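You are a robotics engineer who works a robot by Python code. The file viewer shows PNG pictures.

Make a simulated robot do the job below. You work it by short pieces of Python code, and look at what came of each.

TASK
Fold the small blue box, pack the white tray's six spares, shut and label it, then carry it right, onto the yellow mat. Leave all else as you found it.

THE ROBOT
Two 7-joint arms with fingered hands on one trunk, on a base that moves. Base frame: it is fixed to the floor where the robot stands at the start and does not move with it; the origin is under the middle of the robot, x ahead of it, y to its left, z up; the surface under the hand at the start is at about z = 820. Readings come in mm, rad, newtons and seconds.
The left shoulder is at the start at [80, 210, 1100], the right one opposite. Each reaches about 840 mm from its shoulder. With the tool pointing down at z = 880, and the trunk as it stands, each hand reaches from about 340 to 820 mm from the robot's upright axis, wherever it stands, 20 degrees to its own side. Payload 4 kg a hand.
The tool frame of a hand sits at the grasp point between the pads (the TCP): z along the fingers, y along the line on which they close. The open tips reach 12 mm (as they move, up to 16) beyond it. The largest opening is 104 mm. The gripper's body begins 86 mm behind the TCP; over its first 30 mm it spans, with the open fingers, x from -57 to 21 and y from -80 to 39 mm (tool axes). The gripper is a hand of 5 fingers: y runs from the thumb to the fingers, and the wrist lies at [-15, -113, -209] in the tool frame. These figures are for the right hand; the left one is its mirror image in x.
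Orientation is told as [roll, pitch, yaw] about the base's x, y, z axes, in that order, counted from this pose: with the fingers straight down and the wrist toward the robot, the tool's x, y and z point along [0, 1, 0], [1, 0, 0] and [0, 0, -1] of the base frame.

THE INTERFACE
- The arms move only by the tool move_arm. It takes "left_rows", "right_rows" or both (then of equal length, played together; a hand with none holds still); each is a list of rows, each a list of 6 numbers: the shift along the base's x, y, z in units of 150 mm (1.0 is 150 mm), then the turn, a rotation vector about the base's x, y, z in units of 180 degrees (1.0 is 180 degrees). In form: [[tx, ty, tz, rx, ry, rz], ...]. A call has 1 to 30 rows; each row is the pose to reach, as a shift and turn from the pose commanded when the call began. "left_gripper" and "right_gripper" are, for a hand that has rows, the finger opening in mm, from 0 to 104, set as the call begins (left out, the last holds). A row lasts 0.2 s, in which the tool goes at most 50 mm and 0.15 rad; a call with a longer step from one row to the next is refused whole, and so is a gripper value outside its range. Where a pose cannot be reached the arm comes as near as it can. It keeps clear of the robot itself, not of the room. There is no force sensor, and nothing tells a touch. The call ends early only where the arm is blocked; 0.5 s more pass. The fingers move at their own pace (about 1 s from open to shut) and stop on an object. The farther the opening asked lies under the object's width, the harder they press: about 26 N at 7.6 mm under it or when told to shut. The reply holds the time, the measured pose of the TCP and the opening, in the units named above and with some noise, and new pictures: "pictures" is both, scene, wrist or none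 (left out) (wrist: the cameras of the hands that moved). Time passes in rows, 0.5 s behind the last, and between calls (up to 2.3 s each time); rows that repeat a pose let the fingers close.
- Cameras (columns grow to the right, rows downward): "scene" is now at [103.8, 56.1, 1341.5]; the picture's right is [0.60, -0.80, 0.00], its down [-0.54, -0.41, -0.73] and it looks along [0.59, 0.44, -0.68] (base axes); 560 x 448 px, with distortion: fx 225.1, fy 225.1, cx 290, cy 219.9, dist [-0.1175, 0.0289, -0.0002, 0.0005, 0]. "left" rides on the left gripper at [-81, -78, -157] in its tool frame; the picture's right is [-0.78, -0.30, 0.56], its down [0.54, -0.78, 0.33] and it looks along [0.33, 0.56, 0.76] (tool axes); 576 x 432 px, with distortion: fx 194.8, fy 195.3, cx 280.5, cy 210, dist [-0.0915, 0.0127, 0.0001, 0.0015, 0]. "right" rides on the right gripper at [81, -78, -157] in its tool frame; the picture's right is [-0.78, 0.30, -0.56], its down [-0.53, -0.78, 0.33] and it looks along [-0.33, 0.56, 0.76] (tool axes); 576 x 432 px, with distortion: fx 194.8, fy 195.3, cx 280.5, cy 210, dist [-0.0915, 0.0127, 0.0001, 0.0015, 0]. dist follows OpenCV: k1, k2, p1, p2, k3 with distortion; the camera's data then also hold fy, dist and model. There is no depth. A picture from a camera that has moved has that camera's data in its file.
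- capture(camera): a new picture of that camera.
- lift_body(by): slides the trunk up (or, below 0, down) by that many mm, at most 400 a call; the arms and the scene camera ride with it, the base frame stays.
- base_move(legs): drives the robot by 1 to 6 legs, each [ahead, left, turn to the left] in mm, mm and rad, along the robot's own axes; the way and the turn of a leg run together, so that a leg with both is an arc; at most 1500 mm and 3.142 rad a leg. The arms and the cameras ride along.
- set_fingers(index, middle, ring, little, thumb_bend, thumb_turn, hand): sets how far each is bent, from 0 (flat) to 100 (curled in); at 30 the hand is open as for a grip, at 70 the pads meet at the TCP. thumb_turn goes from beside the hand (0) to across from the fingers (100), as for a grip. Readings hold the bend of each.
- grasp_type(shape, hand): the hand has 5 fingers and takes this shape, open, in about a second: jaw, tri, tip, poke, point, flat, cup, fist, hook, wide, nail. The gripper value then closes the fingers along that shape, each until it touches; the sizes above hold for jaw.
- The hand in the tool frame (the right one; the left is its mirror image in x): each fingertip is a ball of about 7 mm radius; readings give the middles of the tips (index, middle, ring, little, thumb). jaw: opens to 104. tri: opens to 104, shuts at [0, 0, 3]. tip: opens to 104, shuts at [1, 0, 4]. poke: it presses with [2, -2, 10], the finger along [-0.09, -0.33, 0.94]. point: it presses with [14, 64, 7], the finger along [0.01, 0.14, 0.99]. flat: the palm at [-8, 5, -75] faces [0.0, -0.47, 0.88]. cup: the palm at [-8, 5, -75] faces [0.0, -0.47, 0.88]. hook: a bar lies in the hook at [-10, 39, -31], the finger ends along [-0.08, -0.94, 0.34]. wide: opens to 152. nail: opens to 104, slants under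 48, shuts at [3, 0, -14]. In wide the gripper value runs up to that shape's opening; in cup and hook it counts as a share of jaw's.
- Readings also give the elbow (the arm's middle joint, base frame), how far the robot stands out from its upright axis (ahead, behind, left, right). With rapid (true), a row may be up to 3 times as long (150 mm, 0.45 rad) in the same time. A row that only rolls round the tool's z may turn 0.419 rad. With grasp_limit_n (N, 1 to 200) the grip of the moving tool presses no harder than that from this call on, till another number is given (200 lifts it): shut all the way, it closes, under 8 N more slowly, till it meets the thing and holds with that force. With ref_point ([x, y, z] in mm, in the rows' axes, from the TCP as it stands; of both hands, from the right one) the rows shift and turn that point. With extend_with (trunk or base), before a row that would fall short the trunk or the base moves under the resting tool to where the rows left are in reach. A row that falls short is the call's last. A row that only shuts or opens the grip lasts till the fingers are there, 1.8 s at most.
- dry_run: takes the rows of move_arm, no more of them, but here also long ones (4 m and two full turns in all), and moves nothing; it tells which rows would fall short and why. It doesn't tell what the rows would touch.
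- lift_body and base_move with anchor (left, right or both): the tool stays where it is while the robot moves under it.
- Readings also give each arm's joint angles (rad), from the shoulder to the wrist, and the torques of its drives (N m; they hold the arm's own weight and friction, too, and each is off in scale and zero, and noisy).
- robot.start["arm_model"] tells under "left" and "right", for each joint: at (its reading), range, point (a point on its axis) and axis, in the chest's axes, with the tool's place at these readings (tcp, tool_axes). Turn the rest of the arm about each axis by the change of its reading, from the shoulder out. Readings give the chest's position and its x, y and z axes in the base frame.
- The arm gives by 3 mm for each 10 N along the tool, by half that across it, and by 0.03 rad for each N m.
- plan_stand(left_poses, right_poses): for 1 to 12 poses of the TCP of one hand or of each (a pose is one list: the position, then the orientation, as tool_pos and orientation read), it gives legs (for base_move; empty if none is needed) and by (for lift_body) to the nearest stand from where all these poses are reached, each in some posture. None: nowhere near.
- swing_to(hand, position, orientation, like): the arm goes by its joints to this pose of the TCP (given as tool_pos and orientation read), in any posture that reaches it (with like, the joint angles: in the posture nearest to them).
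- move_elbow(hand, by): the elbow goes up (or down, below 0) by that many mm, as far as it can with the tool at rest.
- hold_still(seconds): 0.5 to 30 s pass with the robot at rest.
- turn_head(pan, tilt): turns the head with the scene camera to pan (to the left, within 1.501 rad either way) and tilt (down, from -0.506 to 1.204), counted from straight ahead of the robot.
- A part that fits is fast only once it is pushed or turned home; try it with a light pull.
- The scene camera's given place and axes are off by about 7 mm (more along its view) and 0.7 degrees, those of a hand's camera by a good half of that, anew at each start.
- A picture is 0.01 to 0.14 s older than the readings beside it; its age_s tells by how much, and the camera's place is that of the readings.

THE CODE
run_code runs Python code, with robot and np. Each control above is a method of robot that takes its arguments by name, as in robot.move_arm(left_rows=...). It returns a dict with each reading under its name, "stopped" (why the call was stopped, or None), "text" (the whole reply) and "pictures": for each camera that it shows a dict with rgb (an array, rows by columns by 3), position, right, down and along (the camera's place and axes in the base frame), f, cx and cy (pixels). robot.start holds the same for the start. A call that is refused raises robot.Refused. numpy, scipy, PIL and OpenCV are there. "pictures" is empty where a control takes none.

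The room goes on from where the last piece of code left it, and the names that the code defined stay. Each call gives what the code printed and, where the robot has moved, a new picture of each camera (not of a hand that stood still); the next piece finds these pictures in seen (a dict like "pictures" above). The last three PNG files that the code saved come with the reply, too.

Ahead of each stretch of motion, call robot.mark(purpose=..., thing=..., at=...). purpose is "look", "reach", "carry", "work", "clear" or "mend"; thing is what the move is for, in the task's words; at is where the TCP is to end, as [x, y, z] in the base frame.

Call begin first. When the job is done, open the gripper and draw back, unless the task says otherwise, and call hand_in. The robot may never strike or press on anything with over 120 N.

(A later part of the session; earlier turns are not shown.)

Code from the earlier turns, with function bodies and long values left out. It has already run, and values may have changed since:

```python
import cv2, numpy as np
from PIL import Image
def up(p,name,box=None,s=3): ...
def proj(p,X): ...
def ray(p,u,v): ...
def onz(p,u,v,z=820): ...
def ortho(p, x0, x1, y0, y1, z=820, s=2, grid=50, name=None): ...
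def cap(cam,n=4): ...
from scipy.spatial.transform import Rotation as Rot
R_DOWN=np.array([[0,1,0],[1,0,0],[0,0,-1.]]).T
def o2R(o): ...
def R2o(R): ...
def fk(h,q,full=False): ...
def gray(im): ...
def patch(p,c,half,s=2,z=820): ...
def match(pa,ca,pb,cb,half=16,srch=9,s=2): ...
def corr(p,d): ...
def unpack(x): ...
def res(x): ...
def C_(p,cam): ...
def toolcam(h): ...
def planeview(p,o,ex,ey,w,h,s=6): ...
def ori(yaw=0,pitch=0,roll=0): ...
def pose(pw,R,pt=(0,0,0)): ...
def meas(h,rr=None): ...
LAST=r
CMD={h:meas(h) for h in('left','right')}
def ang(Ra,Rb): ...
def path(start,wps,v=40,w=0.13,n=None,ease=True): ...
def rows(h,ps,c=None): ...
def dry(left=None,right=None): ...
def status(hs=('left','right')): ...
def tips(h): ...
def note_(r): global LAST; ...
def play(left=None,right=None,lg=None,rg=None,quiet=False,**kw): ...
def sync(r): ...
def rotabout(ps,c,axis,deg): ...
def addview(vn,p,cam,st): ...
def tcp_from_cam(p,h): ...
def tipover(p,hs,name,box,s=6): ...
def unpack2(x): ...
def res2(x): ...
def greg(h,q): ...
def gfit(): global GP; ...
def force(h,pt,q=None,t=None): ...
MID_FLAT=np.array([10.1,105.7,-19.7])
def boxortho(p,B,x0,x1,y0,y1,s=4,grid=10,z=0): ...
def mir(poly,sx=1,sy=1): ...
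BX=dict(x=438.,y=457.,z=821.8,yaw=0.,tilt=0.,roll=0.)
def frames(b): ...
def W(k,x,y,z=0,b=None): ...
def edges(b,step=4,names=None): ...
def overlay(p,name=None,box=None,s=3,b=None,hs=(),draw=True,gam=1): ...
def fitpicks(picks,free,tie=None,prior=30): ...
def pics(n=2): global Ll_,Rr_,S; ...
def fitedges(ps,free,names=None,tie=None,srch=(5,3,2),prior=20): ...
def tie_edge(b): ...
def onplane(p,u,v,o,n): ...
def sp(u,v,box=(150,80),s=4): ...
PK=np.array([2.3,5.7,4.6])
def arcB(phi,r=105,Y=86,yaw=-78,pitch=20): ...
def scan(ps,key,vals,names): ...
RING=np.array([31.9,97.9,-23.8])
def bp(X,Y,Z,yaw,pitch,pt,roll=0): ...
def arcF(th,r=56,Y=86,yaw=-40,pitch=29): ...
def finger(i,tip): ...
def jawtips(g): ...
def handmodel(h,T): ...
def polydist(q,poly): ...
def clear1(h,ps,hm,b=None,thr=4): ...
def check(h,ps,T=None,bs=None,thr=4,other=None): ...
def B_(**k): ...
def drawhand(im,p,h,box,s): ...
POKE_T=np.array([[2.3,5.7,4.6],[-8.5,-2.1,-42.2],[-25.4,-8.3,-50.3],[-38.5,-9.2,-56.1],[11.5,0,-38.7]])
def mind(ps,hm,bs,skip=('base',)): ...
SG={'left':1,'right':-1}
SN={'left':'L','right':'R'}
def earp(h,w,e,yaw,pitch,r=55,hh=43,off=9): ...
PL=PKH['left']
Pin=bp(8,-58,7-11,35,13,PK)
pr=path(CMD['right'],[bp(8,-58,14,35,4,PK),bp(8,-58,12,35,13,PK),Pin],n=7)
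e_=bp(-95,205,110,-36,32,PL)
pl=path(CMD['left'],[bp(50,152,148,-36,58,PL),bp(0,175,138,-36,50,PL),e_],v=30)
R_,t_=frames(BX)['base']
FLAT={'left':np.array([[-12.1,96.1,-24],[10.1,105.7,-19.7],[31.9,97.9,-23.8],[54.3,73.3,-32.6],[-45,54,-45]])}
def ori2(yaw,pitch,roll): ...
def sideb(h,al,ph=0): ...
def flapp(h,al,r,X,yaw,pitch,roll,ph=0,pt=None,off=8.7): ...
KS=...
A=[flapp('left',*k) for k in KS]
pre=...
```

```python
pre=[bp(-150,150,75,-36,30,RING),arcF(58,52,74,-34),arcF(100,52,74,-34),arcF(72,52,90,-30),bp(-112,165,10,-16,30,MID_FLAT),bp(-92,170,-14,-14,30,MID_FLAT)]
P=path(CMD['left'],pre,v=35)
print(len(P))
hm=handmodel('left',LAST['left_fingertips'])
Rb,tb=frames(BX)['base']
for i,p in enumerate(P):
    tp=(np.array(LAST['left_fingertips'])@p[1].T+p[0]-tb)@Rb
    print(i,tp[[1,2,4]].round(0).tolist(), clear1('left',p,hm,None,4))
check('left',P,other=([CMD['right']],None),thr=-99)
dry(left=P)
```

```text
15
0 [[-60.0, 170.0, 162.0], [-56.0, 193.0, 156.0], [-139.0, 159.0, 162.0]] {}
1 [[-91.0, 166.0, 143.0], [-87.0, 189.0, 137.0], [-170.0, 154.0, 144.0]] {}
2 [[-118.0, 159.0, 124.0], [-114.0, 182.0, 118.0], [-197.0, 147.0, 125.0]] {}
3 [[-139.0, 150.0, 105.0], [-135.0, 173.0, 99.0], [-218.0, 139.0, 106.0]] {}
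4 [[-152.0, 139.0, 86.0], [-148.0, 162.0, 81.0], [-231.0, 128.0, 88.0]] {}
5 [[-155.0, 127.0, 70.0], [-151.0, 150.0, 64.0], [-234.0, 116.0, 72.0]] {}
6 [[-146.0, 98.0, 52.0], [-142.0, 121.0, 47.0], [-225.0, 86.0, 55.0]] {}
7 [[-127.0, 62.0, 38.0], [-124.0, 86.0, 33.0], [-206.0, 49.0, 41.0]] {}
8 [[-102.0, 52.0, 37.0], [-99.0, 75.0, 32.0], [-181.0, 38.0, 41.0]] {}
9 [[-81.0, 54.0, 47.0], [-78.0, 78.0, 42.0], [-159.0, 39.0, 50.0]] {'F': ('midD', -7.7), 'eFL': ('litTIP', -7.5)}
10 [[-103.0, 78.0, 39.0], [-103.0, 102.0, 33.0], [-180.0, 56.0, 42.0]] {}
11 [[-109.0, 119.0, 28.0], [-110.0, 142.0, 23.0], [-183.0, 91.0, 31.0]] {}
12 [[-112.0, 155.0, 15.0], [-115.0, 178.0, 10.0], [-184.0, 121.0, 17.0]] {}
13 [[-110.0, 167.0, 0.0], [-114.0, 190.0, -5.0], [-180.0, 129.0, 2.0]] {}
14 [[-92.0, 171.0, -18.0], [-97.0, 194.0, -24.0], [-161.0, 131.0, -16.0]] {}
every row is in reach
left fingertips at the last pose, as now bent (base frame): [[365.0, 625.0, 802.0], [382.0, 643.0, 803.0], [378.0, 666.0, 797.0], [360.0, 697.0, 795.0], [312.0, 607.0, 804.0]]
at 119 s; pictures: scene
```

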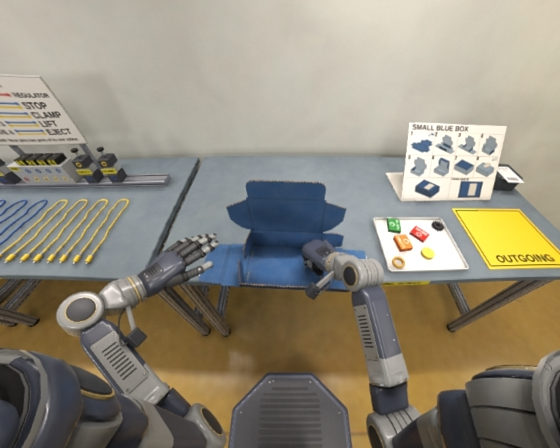

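```python
P1=path(CMD['left'],[pre[0],pre[1],arcF(99,52,74,-34)],v=38)
P2=path(P1[-1],pre[3:],v=35)
robot.mark(purpose='work',thing='front wall of the blue box, then under its left side flap',at=P2[-1][0].tolist())
play(left=P1+[P1[-1]]*2+P2)
print(tips('left'),force('right',PK))
pics(2)
scan([S,Rr_,Ll_],'F',np.arange(65,100,.5),['F','eFL','eFR'])
fitedges([S,Rr_,Ll_],['x','y','yaw','F','B','lid','eFL','eBL'])
overlay(Ll_,'b.png',s=2,hs=('left',))
overlay(Rr_,'c.png',s=2,hs=('left',))
```

```text
left tcp [300.  657.  737.3] err [-2.9  1.1 -0.4] rot [-0.   0.  -0.2] gap 0.1 q [1.328, -0.67, -0.059, 1.777, 1.168, -1.391, -2.0] elb [28.7, 465.7, 977.6]
[[363.8 624.9 802.2]
 [381.7 643.9 805.9]
 [379.4 665.9 807.5]
 [361.9 694.6 806.6]
 [312.7 611.  806.6]] (array([ 2. , -0.2, 22.2]), array([-0.18, -0.36, -0.44,  0.14, -0.06,  0.04,  0.01]))
F 87.0 1.25
{'x': 469.6, 'y': 467.3, 'yaw': -3.8, 'F': 84.0, 'B': 80.4, 'lid': 13.3, 'eFL': 76.1, 'eBL': 78.8} med 0.3 1954
at 123 s; pictures: scene, left, b.png, c.png
```

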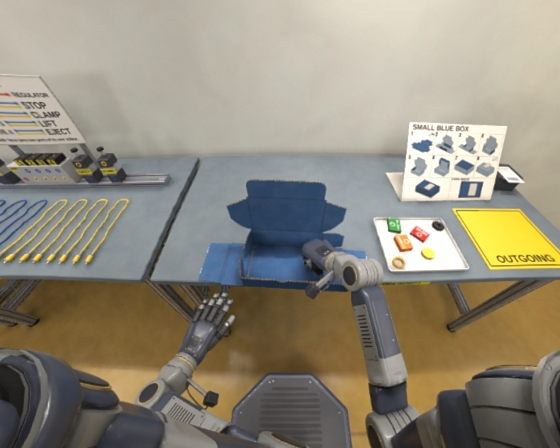

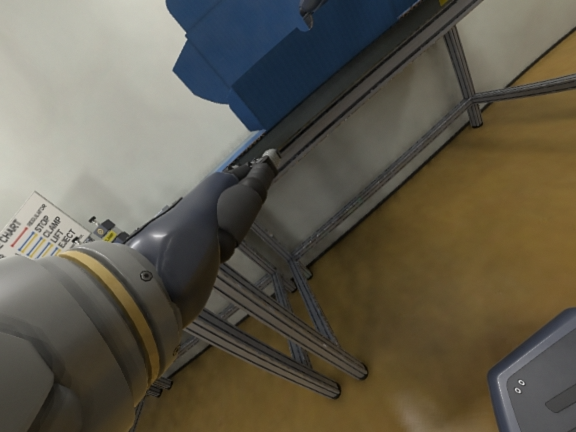

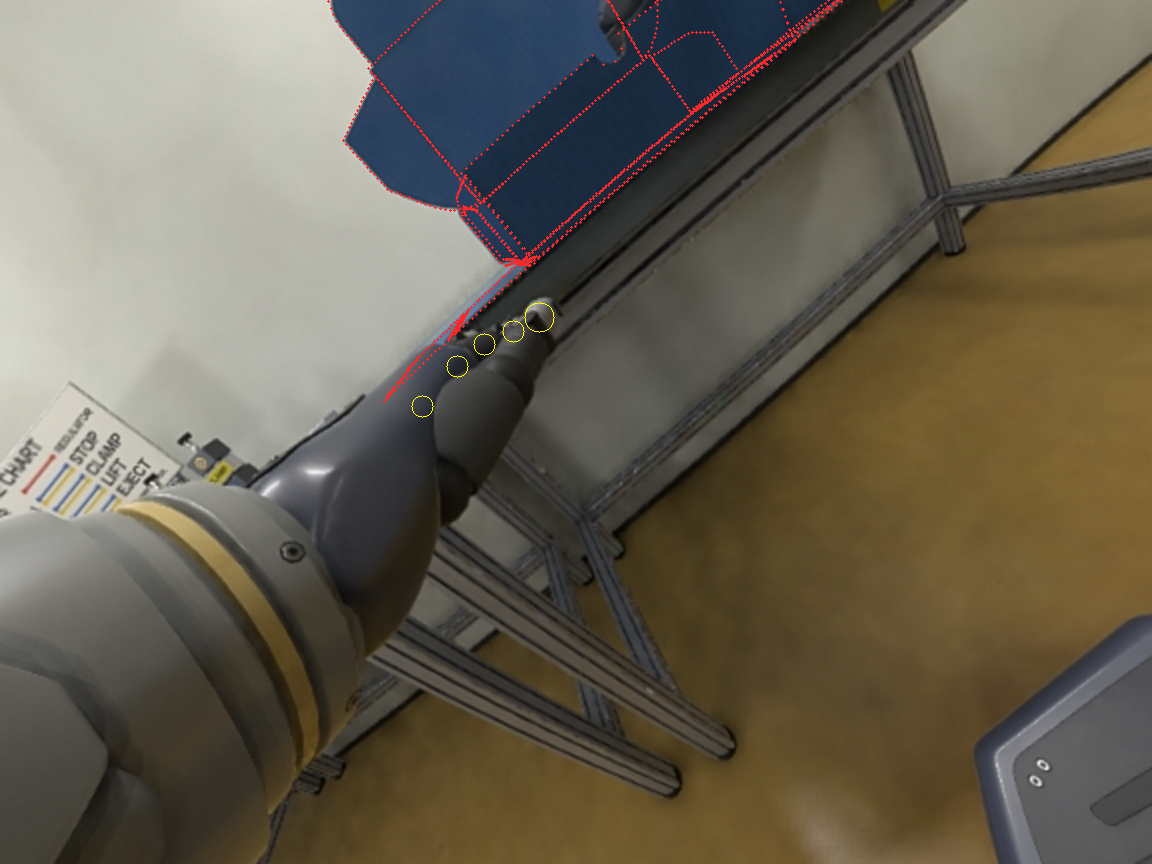

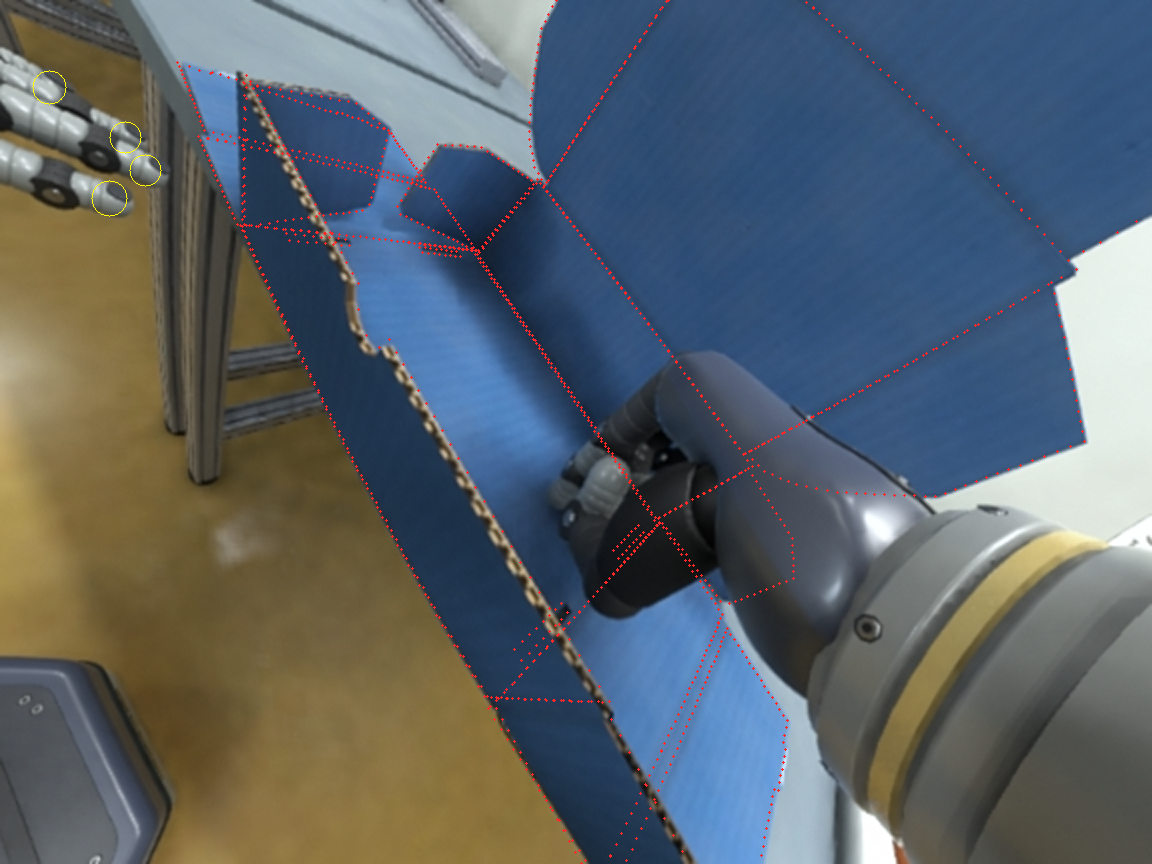

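```python
pics(4)
print(LAST['left_fingertips'],LAST['left_bend'])
def drawpts(im,p,pts,box,s,col):
    uv=(proj(p,np.array(pts,float))-box[:2]+.5)*s
    for u in uv: cv2.circle(im,(int(u[0]),int(u[1])),1,col,-1)
be=[[411,y,820] for y in range(400,800,6)]
for p,box,s,nm in((S,(185,230,285,310),10,'a.png'),(Ll_,(200,100,310,190),9,'b.png'),(Rr_,(40,10,150,130),8,'c.png')):
    im=overlay(p,None,box,s,hs=('left',),gam=.7); drawpts(im,p,be,np.array(box),s,(0,255,0)); Image.fromarray(im).save(nm)
print([W('base',-75.5,Y).round(1) for Y in(115,170,250)])
```

```text
[[-11.8, 93.4, -21.0], [11.6, 105.2, -18.5], [31.9, 98.5, -24.3], [54.2, 76.2, -36.1], [-40.2, 56.9, -47.1]] [1.0, 0.0, 0.0, 0.0, 70.0, 0.0]
[array([401.9, 587. , 821.7]), array([405.5, 641.9, 821.6]), array([410.8, 721.7, 821.6])]
at 123 s; pictures: a.png, b.png, c.png
```

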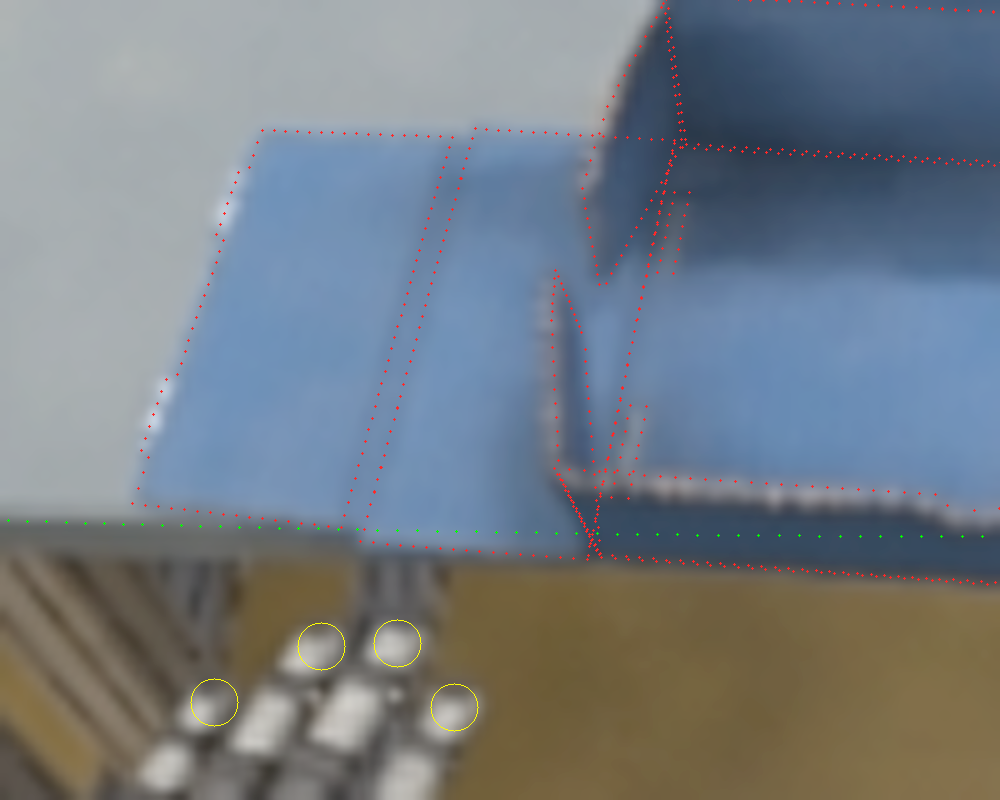

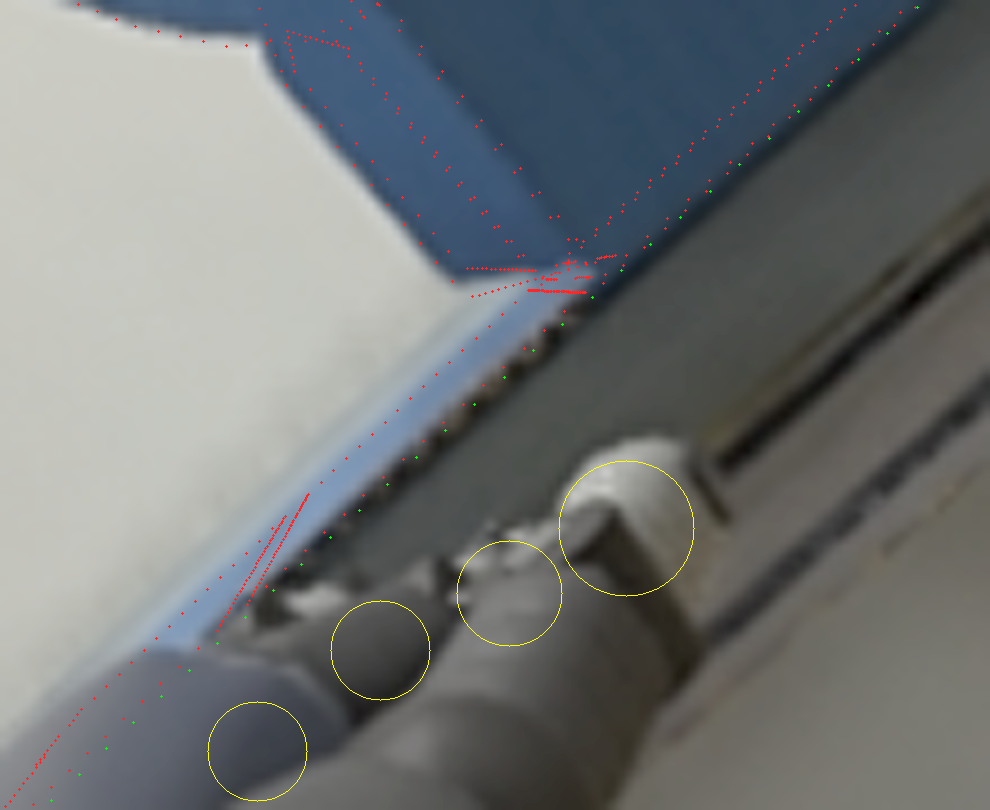

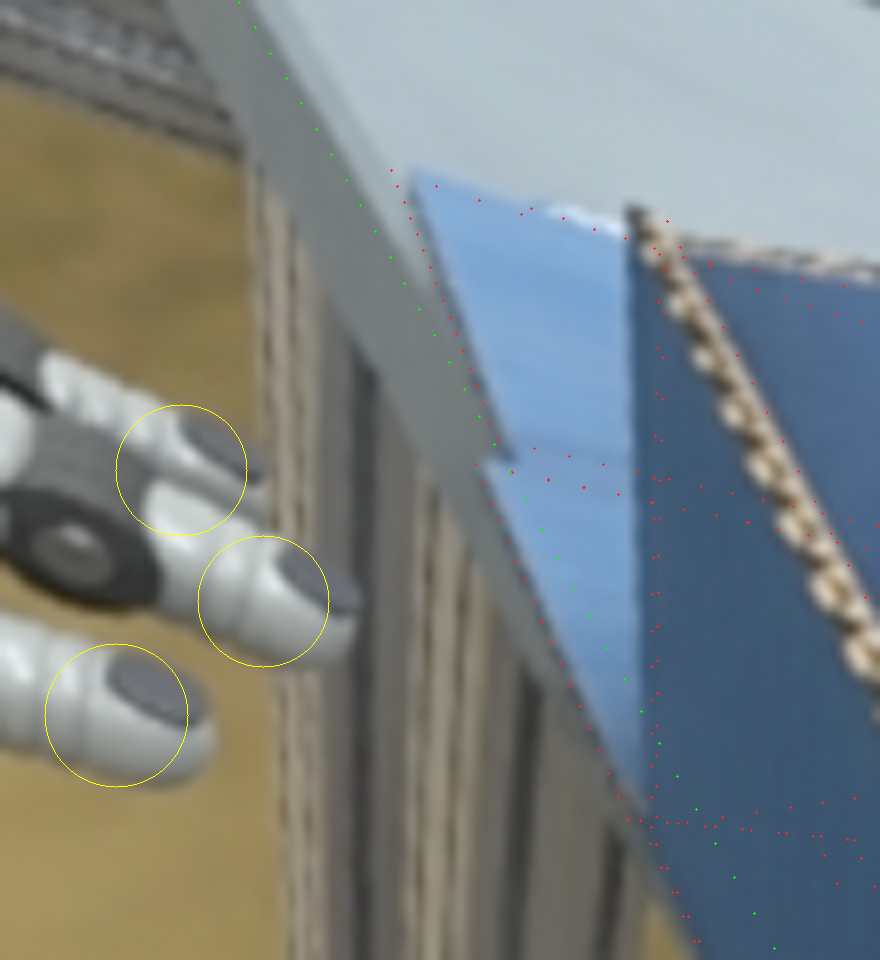

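```python
FLAT['left']=np.array(LAST['left_fingertips'],float)
def sh(p,d): return (p[0]+np.array(d,float),p[1])
p=flapp('left',-6,40,-77.3,14,30,0)
print('tip',p[0]+p[1]@FLAT['left'][1], p[0]+p[1]@FLAT['left'][2])
P=path(CMD['left'],[sh(p,[2.2,-.5,0])],v=14)
robot.mark(purpose='reach',thing='left side flap of the blue box',at=P[-1][0].tolist())
play(left=P)
print(tips('left'),force('left',FLAT['left'][1]))
pics(3)
for p,box,s,nm in((S,(185,230,285,310),10,'a.png'),(Rr_,(50,40,150,140),9,'c.png')):
    im=overlay(p,None,box,s,hs=('left',),gam=.7); drawpts(im,p,be,np.array(box),s,(0,255,0)); Image.fromarray(im).save(nm)
```

```text
tip [402.7027 626.5113 808.7937] [400.6189 648.4994 810.4666]
left tcp [320.3 638.4 740.2] err [-3.1 -1.6  0. ] rot [ 0.1 -0.1  0.1] gap 0.1 q [1.326, -0.696, -0.152, 1.787, 1.138, -1.309, -1.981] elb [24.3, 460.1, 982.1]
[[383.7 605.6 805.1]
 [401.7 624.4 808.9]
 [399.6 646.3 810.6]
 [382.4 675.3 809.7]
 [332.5 592.1 809.3]] (array([-0.2,  0.2,  0.5]), array([-0.42,  0.01,  0.29, -0.62,  0.11,  0.01,  0.09]))
at 125 s; pictures: scene, left, a.png, c.png
```

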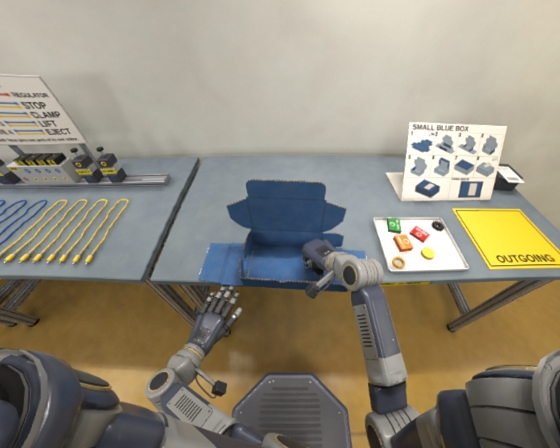

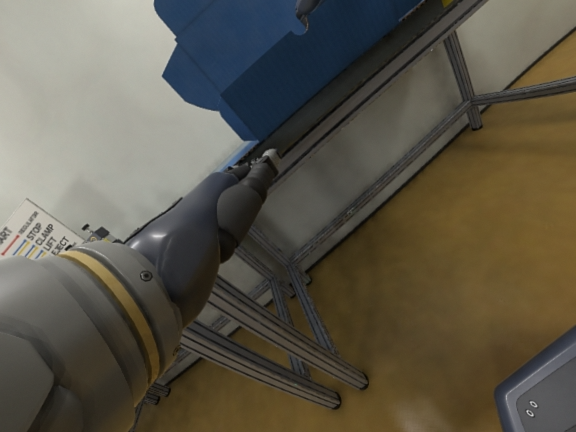

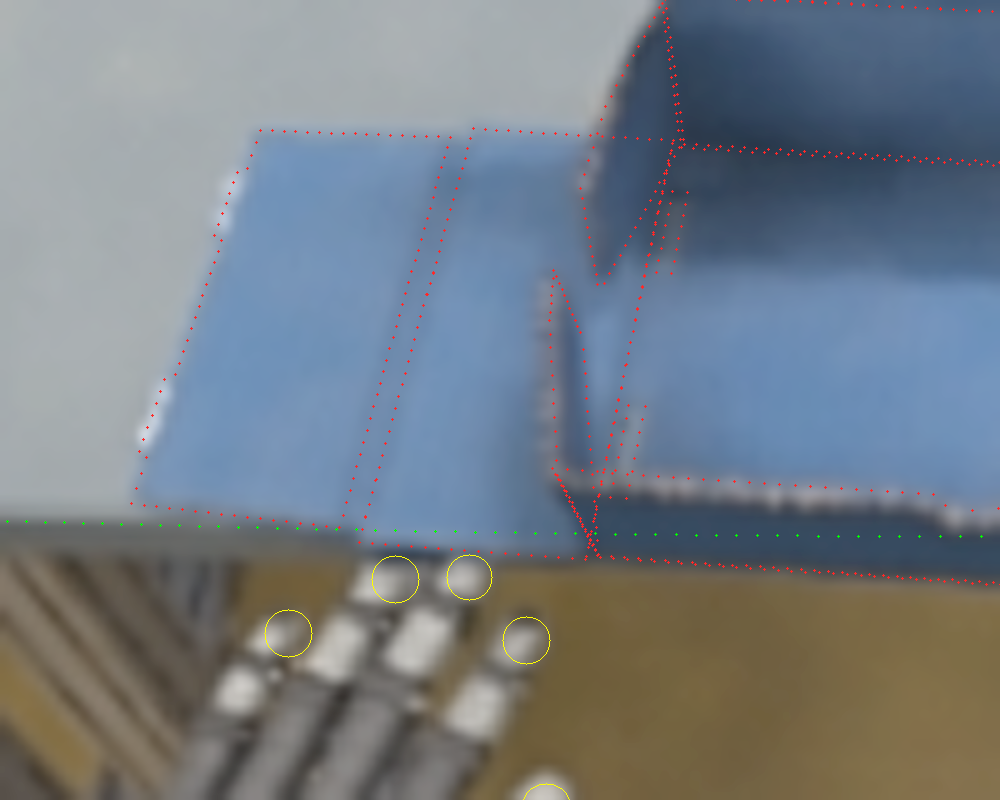

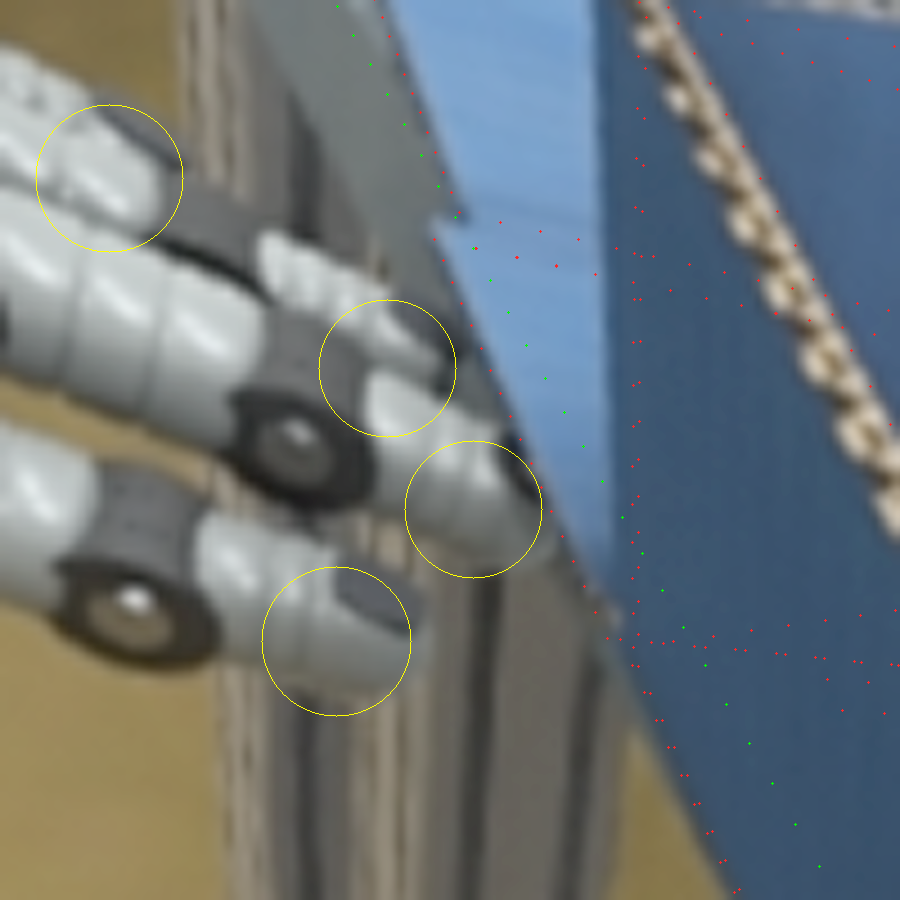

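```python
K0=[(-2,40,-75.5,14,30,0,0),(9,41,-75,14,30,6,0),(18,46,-70,14,30,16,0),(27,55,-64,17,30,26,0),(36,60,-56,22,30,32,0)]
A0=[sh(flapp('left',*k),[3,.5,0]) for k in K0]
for a,k in zip(A0,K0): print((a[0]+a[1]@FLAT['left'][1]).round(1),(a[0]+a[1]@FLAT['left'][2]).round(1),(a[0]+a[1]@FLAT['left'][0]).round(1))
check('left',A0,bs=[sideb('left',max(k[0],0)) for k in K0],thr=2)
P=path(CMD['left'],A0,v=8,w=.08)
print(len(P))
robot.mark(purpose='work',thing='left side wall of the blue box',at=P[-1][0].tolist())
play(left=P)
print(tips('left'),force('left',FLAT['left'][1]),force('right',PK))
pics(2)
scan([S,Rr_,Ll_],'oL',np.arange(-2,50,.5),['oL','sL','iL'])
fitedges([S,Rr_,Ll_],['x','y','yaw','roll','F','B','lid','eFL','eBL','oL','sL'])
overlay(Rr_,'c.png',(0,0,300,220),s=4,hs=('left',))
overlay(Ll_,'b.png',s=2,hs=('left',))
```

```text
[407.5 627.6 811.5] [405.5 649.6 813.2] [389.5 608.8 807.8]
[408.1 629.6 819.4] [406.  651.3 823.2] [390.2 611.3 813.3]
[413.4 633.7 827.5] [410.9 654.5 834.7] [395.9 616.7 817.5]
[419.8 639.6 838.8] [417.9 659.1 849.2] [402.2 625.6 825.2]
[427.8 639.7 849.7] [427.  658.2 861.9] [409.7 628.6 834.2]
l 0 {'oL': ('ringTIP', -0.6), 'table': ('midTIP', -3.5)}
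l 1 {'oL': ('ringTIP', -0.6), 'sL': ('ringTIP', 1.8), 'table': ('midTIP', -4.1)}
l 2 {'oL': ('ringTIP', -0.6), 'sL': ('ringTIP', -0.6), 'table': ('midTIP', 0.5)}
l 3 {'oL': ('midTIP', 0.0), 'sL': ('ringTIP', -0.2), 'iL': ('ringTIP', -0.5)}
l 4 {'oL': ('midTIP', 0.1), 'iL': ('ringTIP', 1.1)}
13
left tcp [364.3 700.6 785.8] err [-1.3  1.4  0.4] rot [-0.1 -0.  -0.1] gap 0.1 q [1.281, -0.614, -0.215, 1.876, 1.18, -1.229, -2.368] elb [20.5, 480.0, 967.0]
[[408.3 630.  834.7]
 [425.6 641.2 851.8]
 [425.7 659.6 862.4]
 [411.4 688.1 873.4]
 [356.6 625.7 823.3]] (array([ 0.9,  1.1, -1.3]), array([-0.86,  0.36,  0.29, -0.01,  0.05,  0.05, -0.17])) (array([ 2.4,  4.1, 21. ]), array([-0.44, -0.29,  0.  ,  0.1 , -0.04,  0.04,  0.03]))
oL 40.5 1.46
{'x': 467.7, 'y': 467.9, 'yaw': -4.2, 'roll': -0.6, 'F': 83.1, 'B': 79.1, 'lid': 13.7, 'eFL': 76.6, 'eBL': 78.3, 'oL': 41.1, 'sL': 2.0} med 0.29 1942
at 128 s; pictures: scene, right, left, c.png, b.png
```

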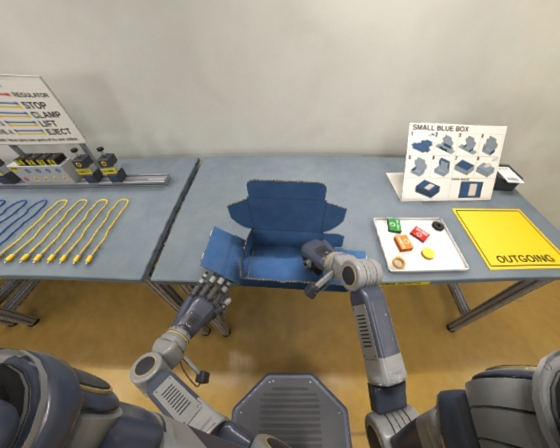

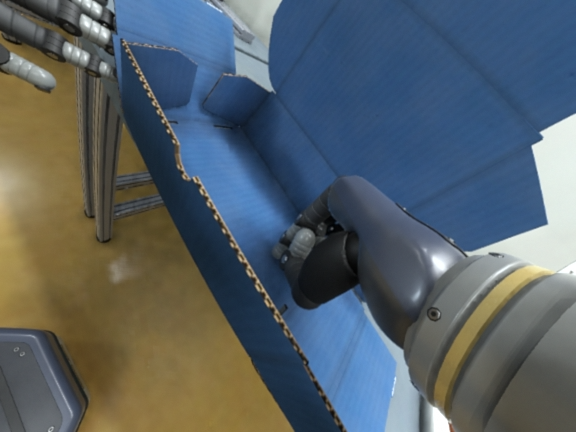

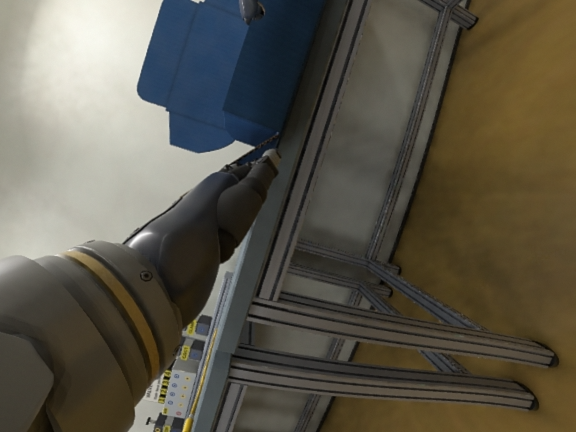

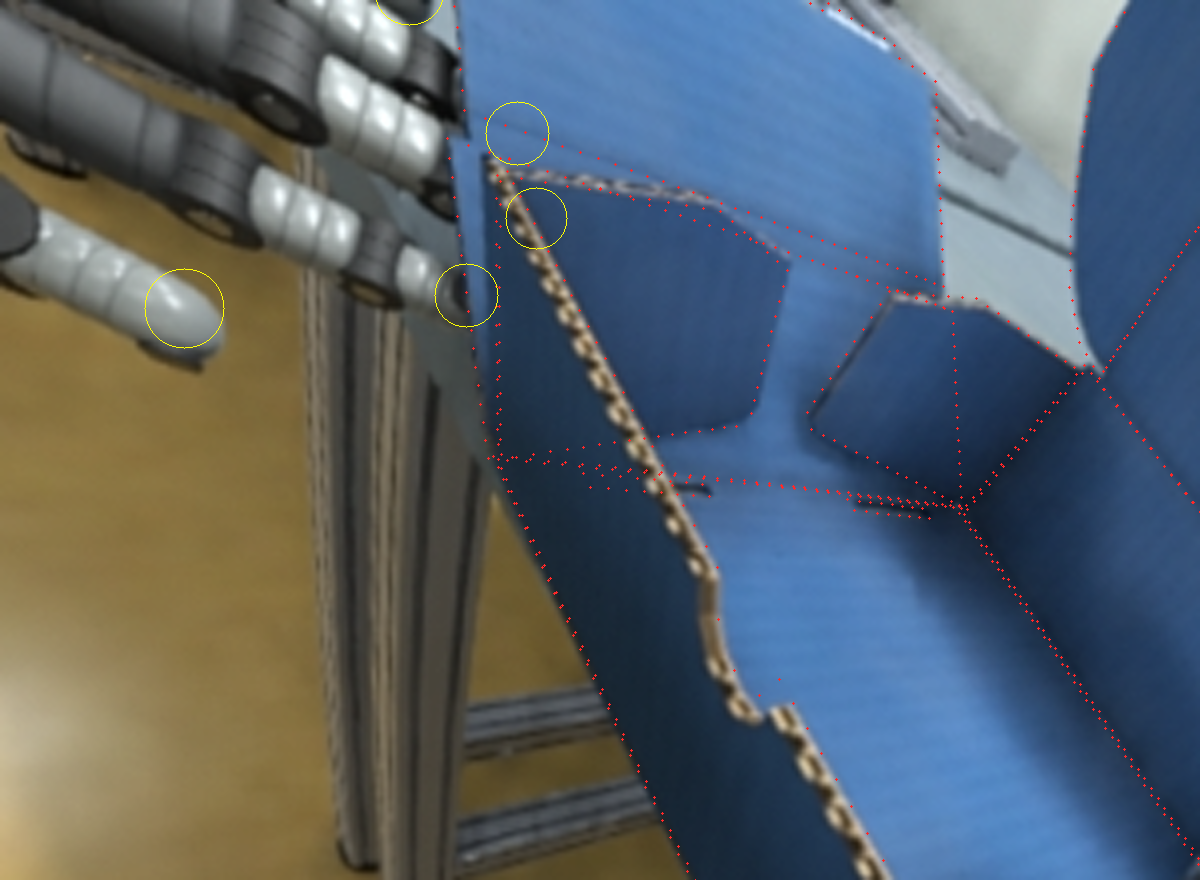

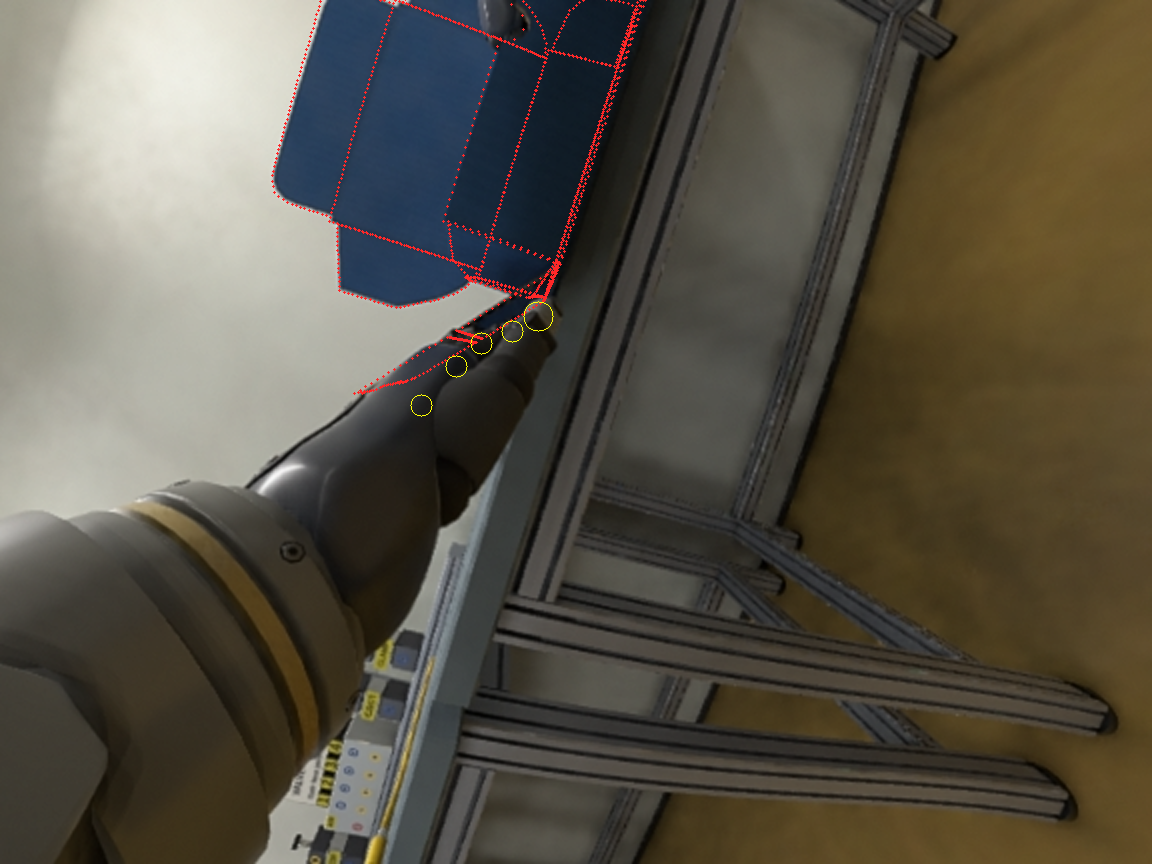

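```python
A=[flapp('left',*k) for k in KS[4:]]
bs=[sideb('left',k[0],k[6]) for k in KS[4:]]
for b in bs: b['eFL']=max(b['eFL'],b['oL']-2); b['eBL']=max(b['eBL'],b['oL']-2)
check('left',A,bs=bs,thr=3,other=([CMD['right']],None))
Rb,tb=frames(BX)['base']
for a in A: print(((FLAT['left']@a[1].T+a[0]-tb)@Rb).round(0).tolist())
P=path(CMD['left'],A[:3],v=25,w=.12)
print(len(P)); dry(left=P+path(P[-1],A[3:],v=20))
```

```text
l 0 {'sL': ('midTIP', 0.2), 'iL': ('midTIP', -0.9)}
l 1 {'iL': ('midTIP', -0.2)}
l 2 {'iL': ('midTIP', 0.2)}
l 3 {'iL': ('midTIP', 0.8)}
l 4 {'iL': ('midTIP', 1.1)}
l 5 {'iL': ('midTIP', 1.3)}
l 6 {'iL': ('idxTIP', -0.4)}
[[-60.0, 164.0, 43.0], [-38.0, 170.0, 56.0], [-31.0, 188.0, 66.0], [-34.0, 221.0, 74.0], [-111.0, 177.0, 36.0]]
[[-43.0, 166.0, 87.0], [-18.0, 162.0, 93.0], [-2.0, 176.0, 98.0], [11.0, 207.0, 102.0], [-84.0, 199.0, 89.0]]
[[-34.0, 146.0, 119.0], [-10.0, 136.0, 122.0], [9.0, 146.0, 124.0], [30.0, 173.0, 125.0], [-66.0, 187.0, 127.0]]
[[-34.0, 109.0, 121.0], [-10.0, 99.0, 123.0], [10.0, 109.0, 126.0], [30.0, 135.0, 129.0], [-66.0, 151.0, 133.0]]
[[-34.0, 86.0, 110.0], [-10.0, 76.0, 111.0], [10.0, 85.0, 115.0], [30.0, 111.0, 120.0], [-65.0, 126.0, 126.0]]
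[[-34.0, 71.0, 90.0], [-10.0, 60.0, 89.0], [10.0, 69.0, 94.0], [30.0, 95.0, 102.0], [-65.0, 109.0, 110.0]]
[[-34.0, 67.0, 66.0], [-10.0, 56.0, 64.0], [10.0, 65.0, 69.0], [30.0, 89.0, 80.0], [-65.0, 102.0, 91.0]]
12
every row is in reach
left fingertips at the last pose, as now bent (base frame): [[437.0, 537.0, 886.0], [461.0, 525.0, 886.0], [482.0, 533.0, 889.0], [504.0, 555.0, 900.0], [409.0, 575.0, 911.0]]
at 128 s; pictures: scene
```

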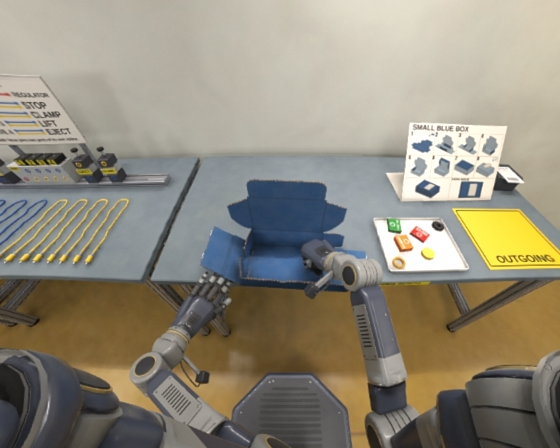

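```python
P=path(CMD['left'],A[:4],v=25,w=.12)
robot.mark(purpose='work',thing='left side wall of the blue box',at=P[-1][0].tolist())
play(left=P)
print(tips('left'),force('left',FLAT['left'][1]),force('right',PK))
pics(2)
BX.update(oL=90,sL=10,iL=10,eFL=88,eBL=88)
scan([S,Rr_,Ll_],'sL',np.arange(-20,50,1),['iL'])
fitedges([S,Rr_,Ll_],['x','y','yaw','roll','F','B','lid','eFL','eBL','oL','sL','iL','dL'])
overlay(Rr_,'c.png',(60,0,360,220),s=4,hs=('left',))
overlay(Ll_,'b.png',s=2,hs=('left',))
overlay(S,'a.png',(170,160,390,320),s=5,hs=('left',))
```

```text
left tcp [449.5 661.4 887.6] err [-3.9  2.2 -0.2] rot [-0.7  0.2  0.1] gap 0.1 q [0.812, 0.646, -0.623, 1.264, 1.449, -1.864, -1.471] elb [181.6, 792.3, 951.6]
[[437.7 583.4 943.1]
 [459.8 570.8 948.2]
 [481.4 579.9 948. ]
 [503.7 605.  950.2]
 [409.4 627.2 953.1]] (array([ 0.8, -0.2,  0.7]), array([ 0.14, -0.88,  0.58, -0.34,  0.05, -0.01,  0.11])) (array([-9. , -1. , 21.5]), array([-0.09,  0.47, -0.12,  0.1 , -0.13, -0.05, -0.01]))
sL 16.0 1.22
{'x': 468.0, 'y': 467.5, 'yaw': -3.6, 'roll': -0.1, 'F': 79.1, 'B': 79.7, 'lid': 13.4, 'eFL': 91.4, 'eBL': 90.4, 'oL': 89.8, 'sL': 19.7, 'iL': 4.9, 'dL': 5.8} med 0.3 2178
at 132 s; pictures: scene, right, left, c.png, b.png, a.png
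```

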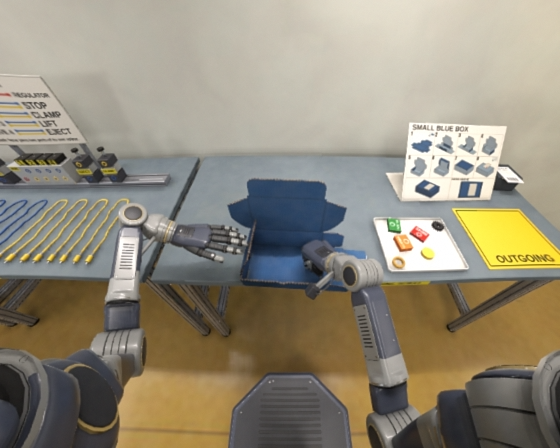

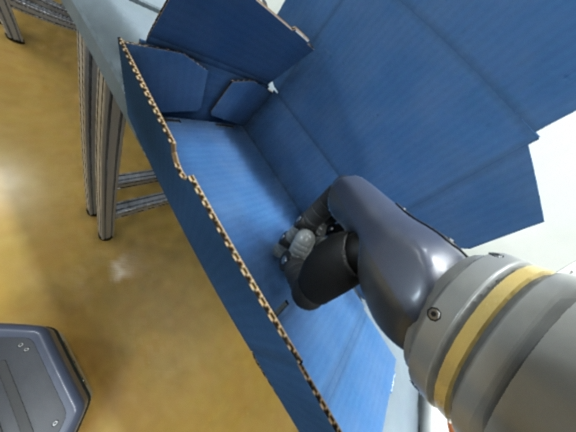

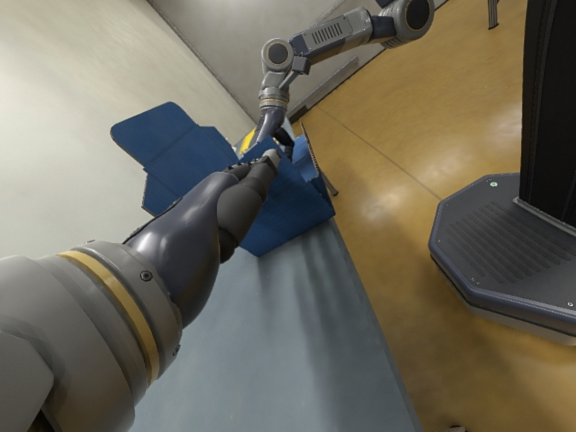

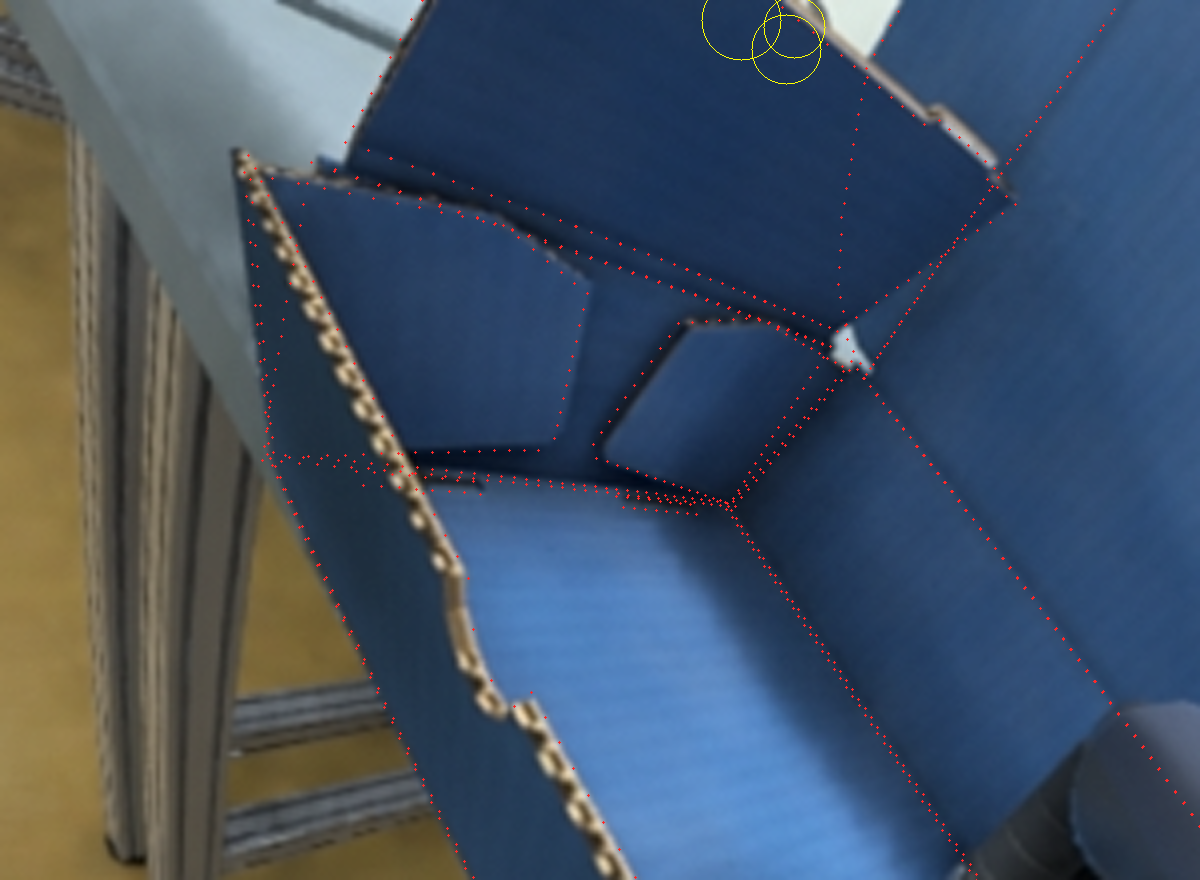

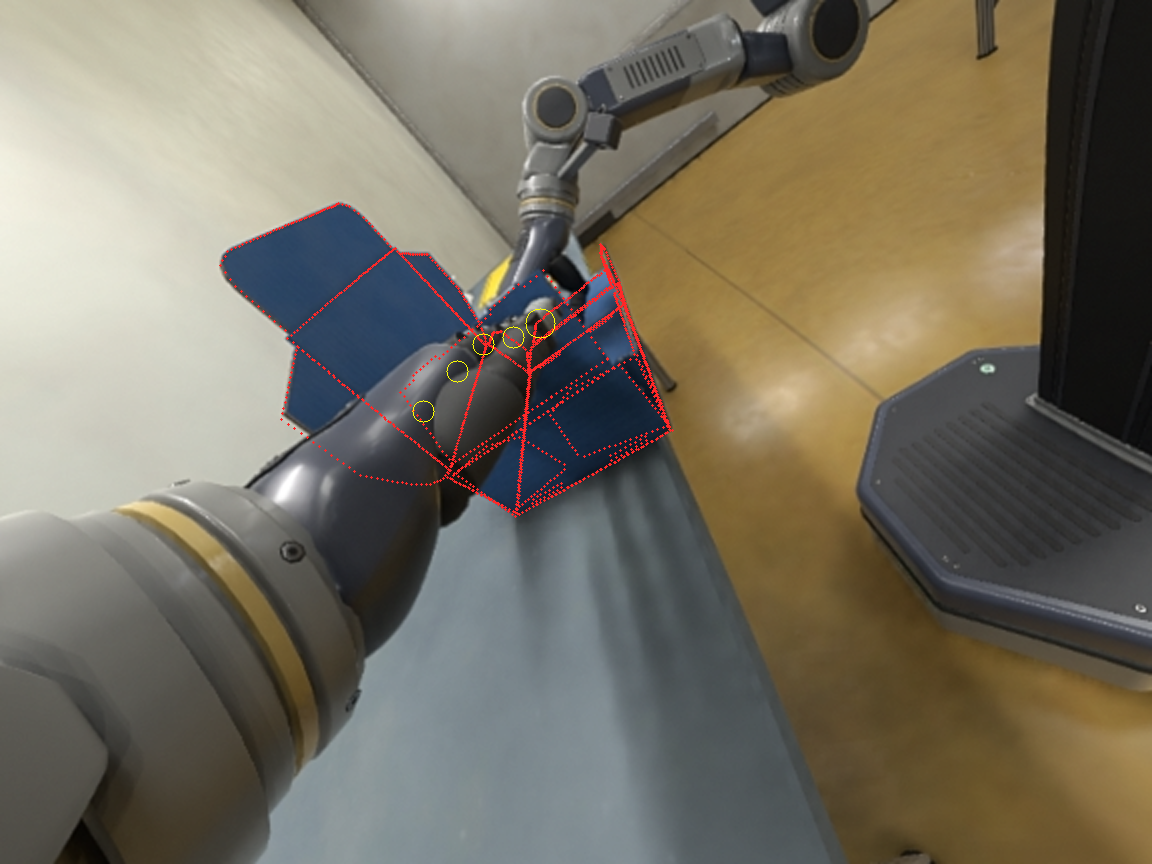

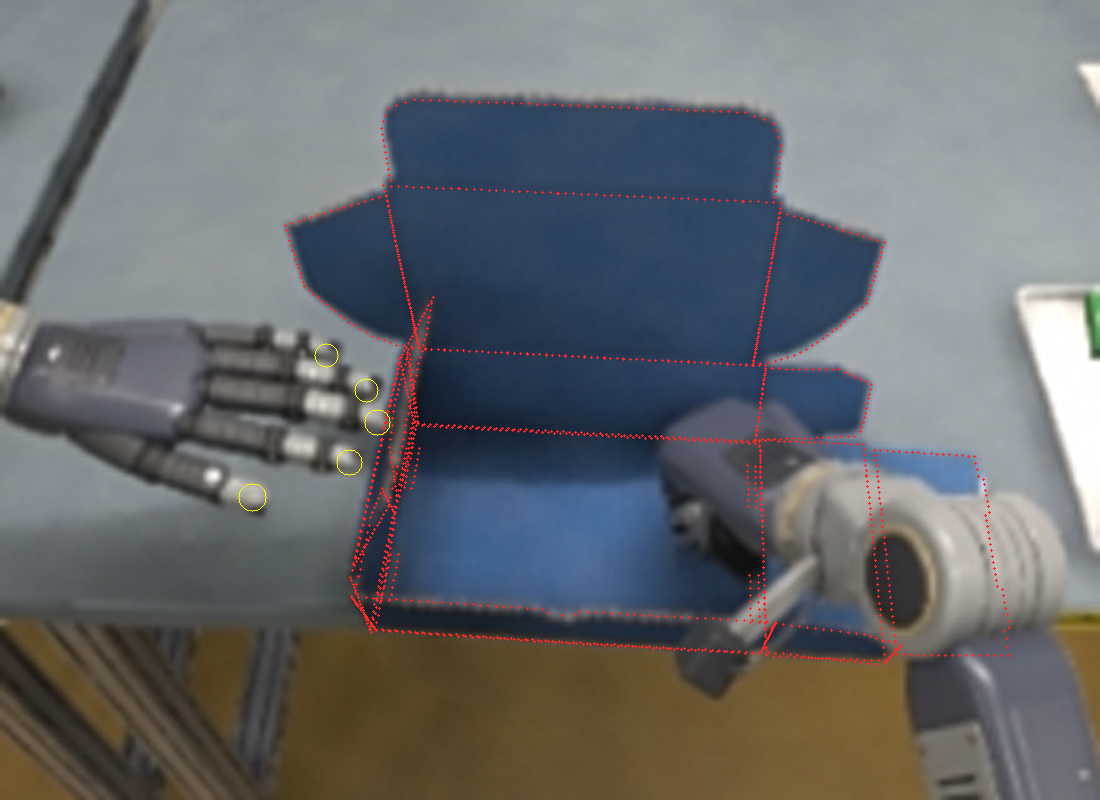

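```python
def sideb(h,al,ph=0):
    n=SN[h]; s=min(ph*.7,90); return B_(**{'o'+n:al,'s'+n:s,'i'+n:ph-s})
K1=[(90,126,-12,88,16,0,50),(90,128,-14,90,10,0,80)]
A=[sh(flapp('left',*k),[3,-2,0]) for k in K1]
Rb,tb=frames(BX)['base']
for a in A: print(((FLAT['left']@a[1].T+a[0]-tb)@Rb).round(0).tolist())
P=path(CMD['left'],A,v=16,w=.1)
robot.mark(purpose='work',thing='left side wall of the blue box',at=P[-1][0].tolist())
play(left=P)
def btips(h):
    Rb,tb=frames(BX)['base']; return ((tips(h)-tb)@Rb).round(1)
print(btips('left'),force('left',FLAT['left'][1]),force('right',PK))
pics(2)
BX.update(oL=90,sL=55,iL=20)
scan([S,Rr_,Ll_],'iL',np.arange(-20,60,1),['iL'])
fitedges([S,Rr_,Ll_],['x','y','yaw','roll','F','B','lid','eFL','eBL','oL','sL','iL','dL'])
overlay(Rr_,'c.png',(60,0,360,220),s=4,hs=('left',))
overlay(S,'a.png',(170,160,390,320),s=5,hs=('left',))
```

```text
[[-33.0, 87.0, 111.0], [-9.0, 76.0, 112.0], [11.0, 85.0, 115.0], [33.0, 110.0, 120.0], [-63.0, 128.0, 126.0]]
[[-34.0, 70.0, 89.0], [-11.0, 58.0, 88.0], [9.0, 65.0, 93.0], [32.0, 89.0, 100.0], [-63.0, 110.0, 108.0]]
left tcp [451.7 624.4 874.3] err [-3.7 -2.2  0.9] rot [-0.5 -0.1  0. ] gap 0.1 q [0.719, 0.658, -0.717, 1.367, 1.29, -1.803, -1.382] elb [195.8, 784.4, 951.1]
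[[-38.3  67.3  90.7]
 [-14.9  55.7  90.7]
 [  5.9  63.1  94.3]
 [ 28.2  87.1 101.9]
 [-66.2 108.  109.3]] (array([0.7, 2.2, 1.8]), array([-0.18, -0.26,  0.5 , -0.05, -0.01, -0.05,  0.15])) (array([-8.1, -1. , 22.2]), array([-0.48, -0.02, -0.13,  0.17, -0.13,  0.01,  0.02]))
iL 21.0 1.29
{'x': 468.2, 'y': 467.7, 'yaw': -3.8, 'roll': -0.2, 'F': 79.6, 'B': 78.8, 'lid': 13.7, 'eFL': 91.6, 'eBL': 89.5, 'oL': 92.8, 'sL': 39.2, 'iL': 34.6, 'dL': 7.2} med 0.3 2051
at 133 s; pictures: scene, left, c.png, a.png
```

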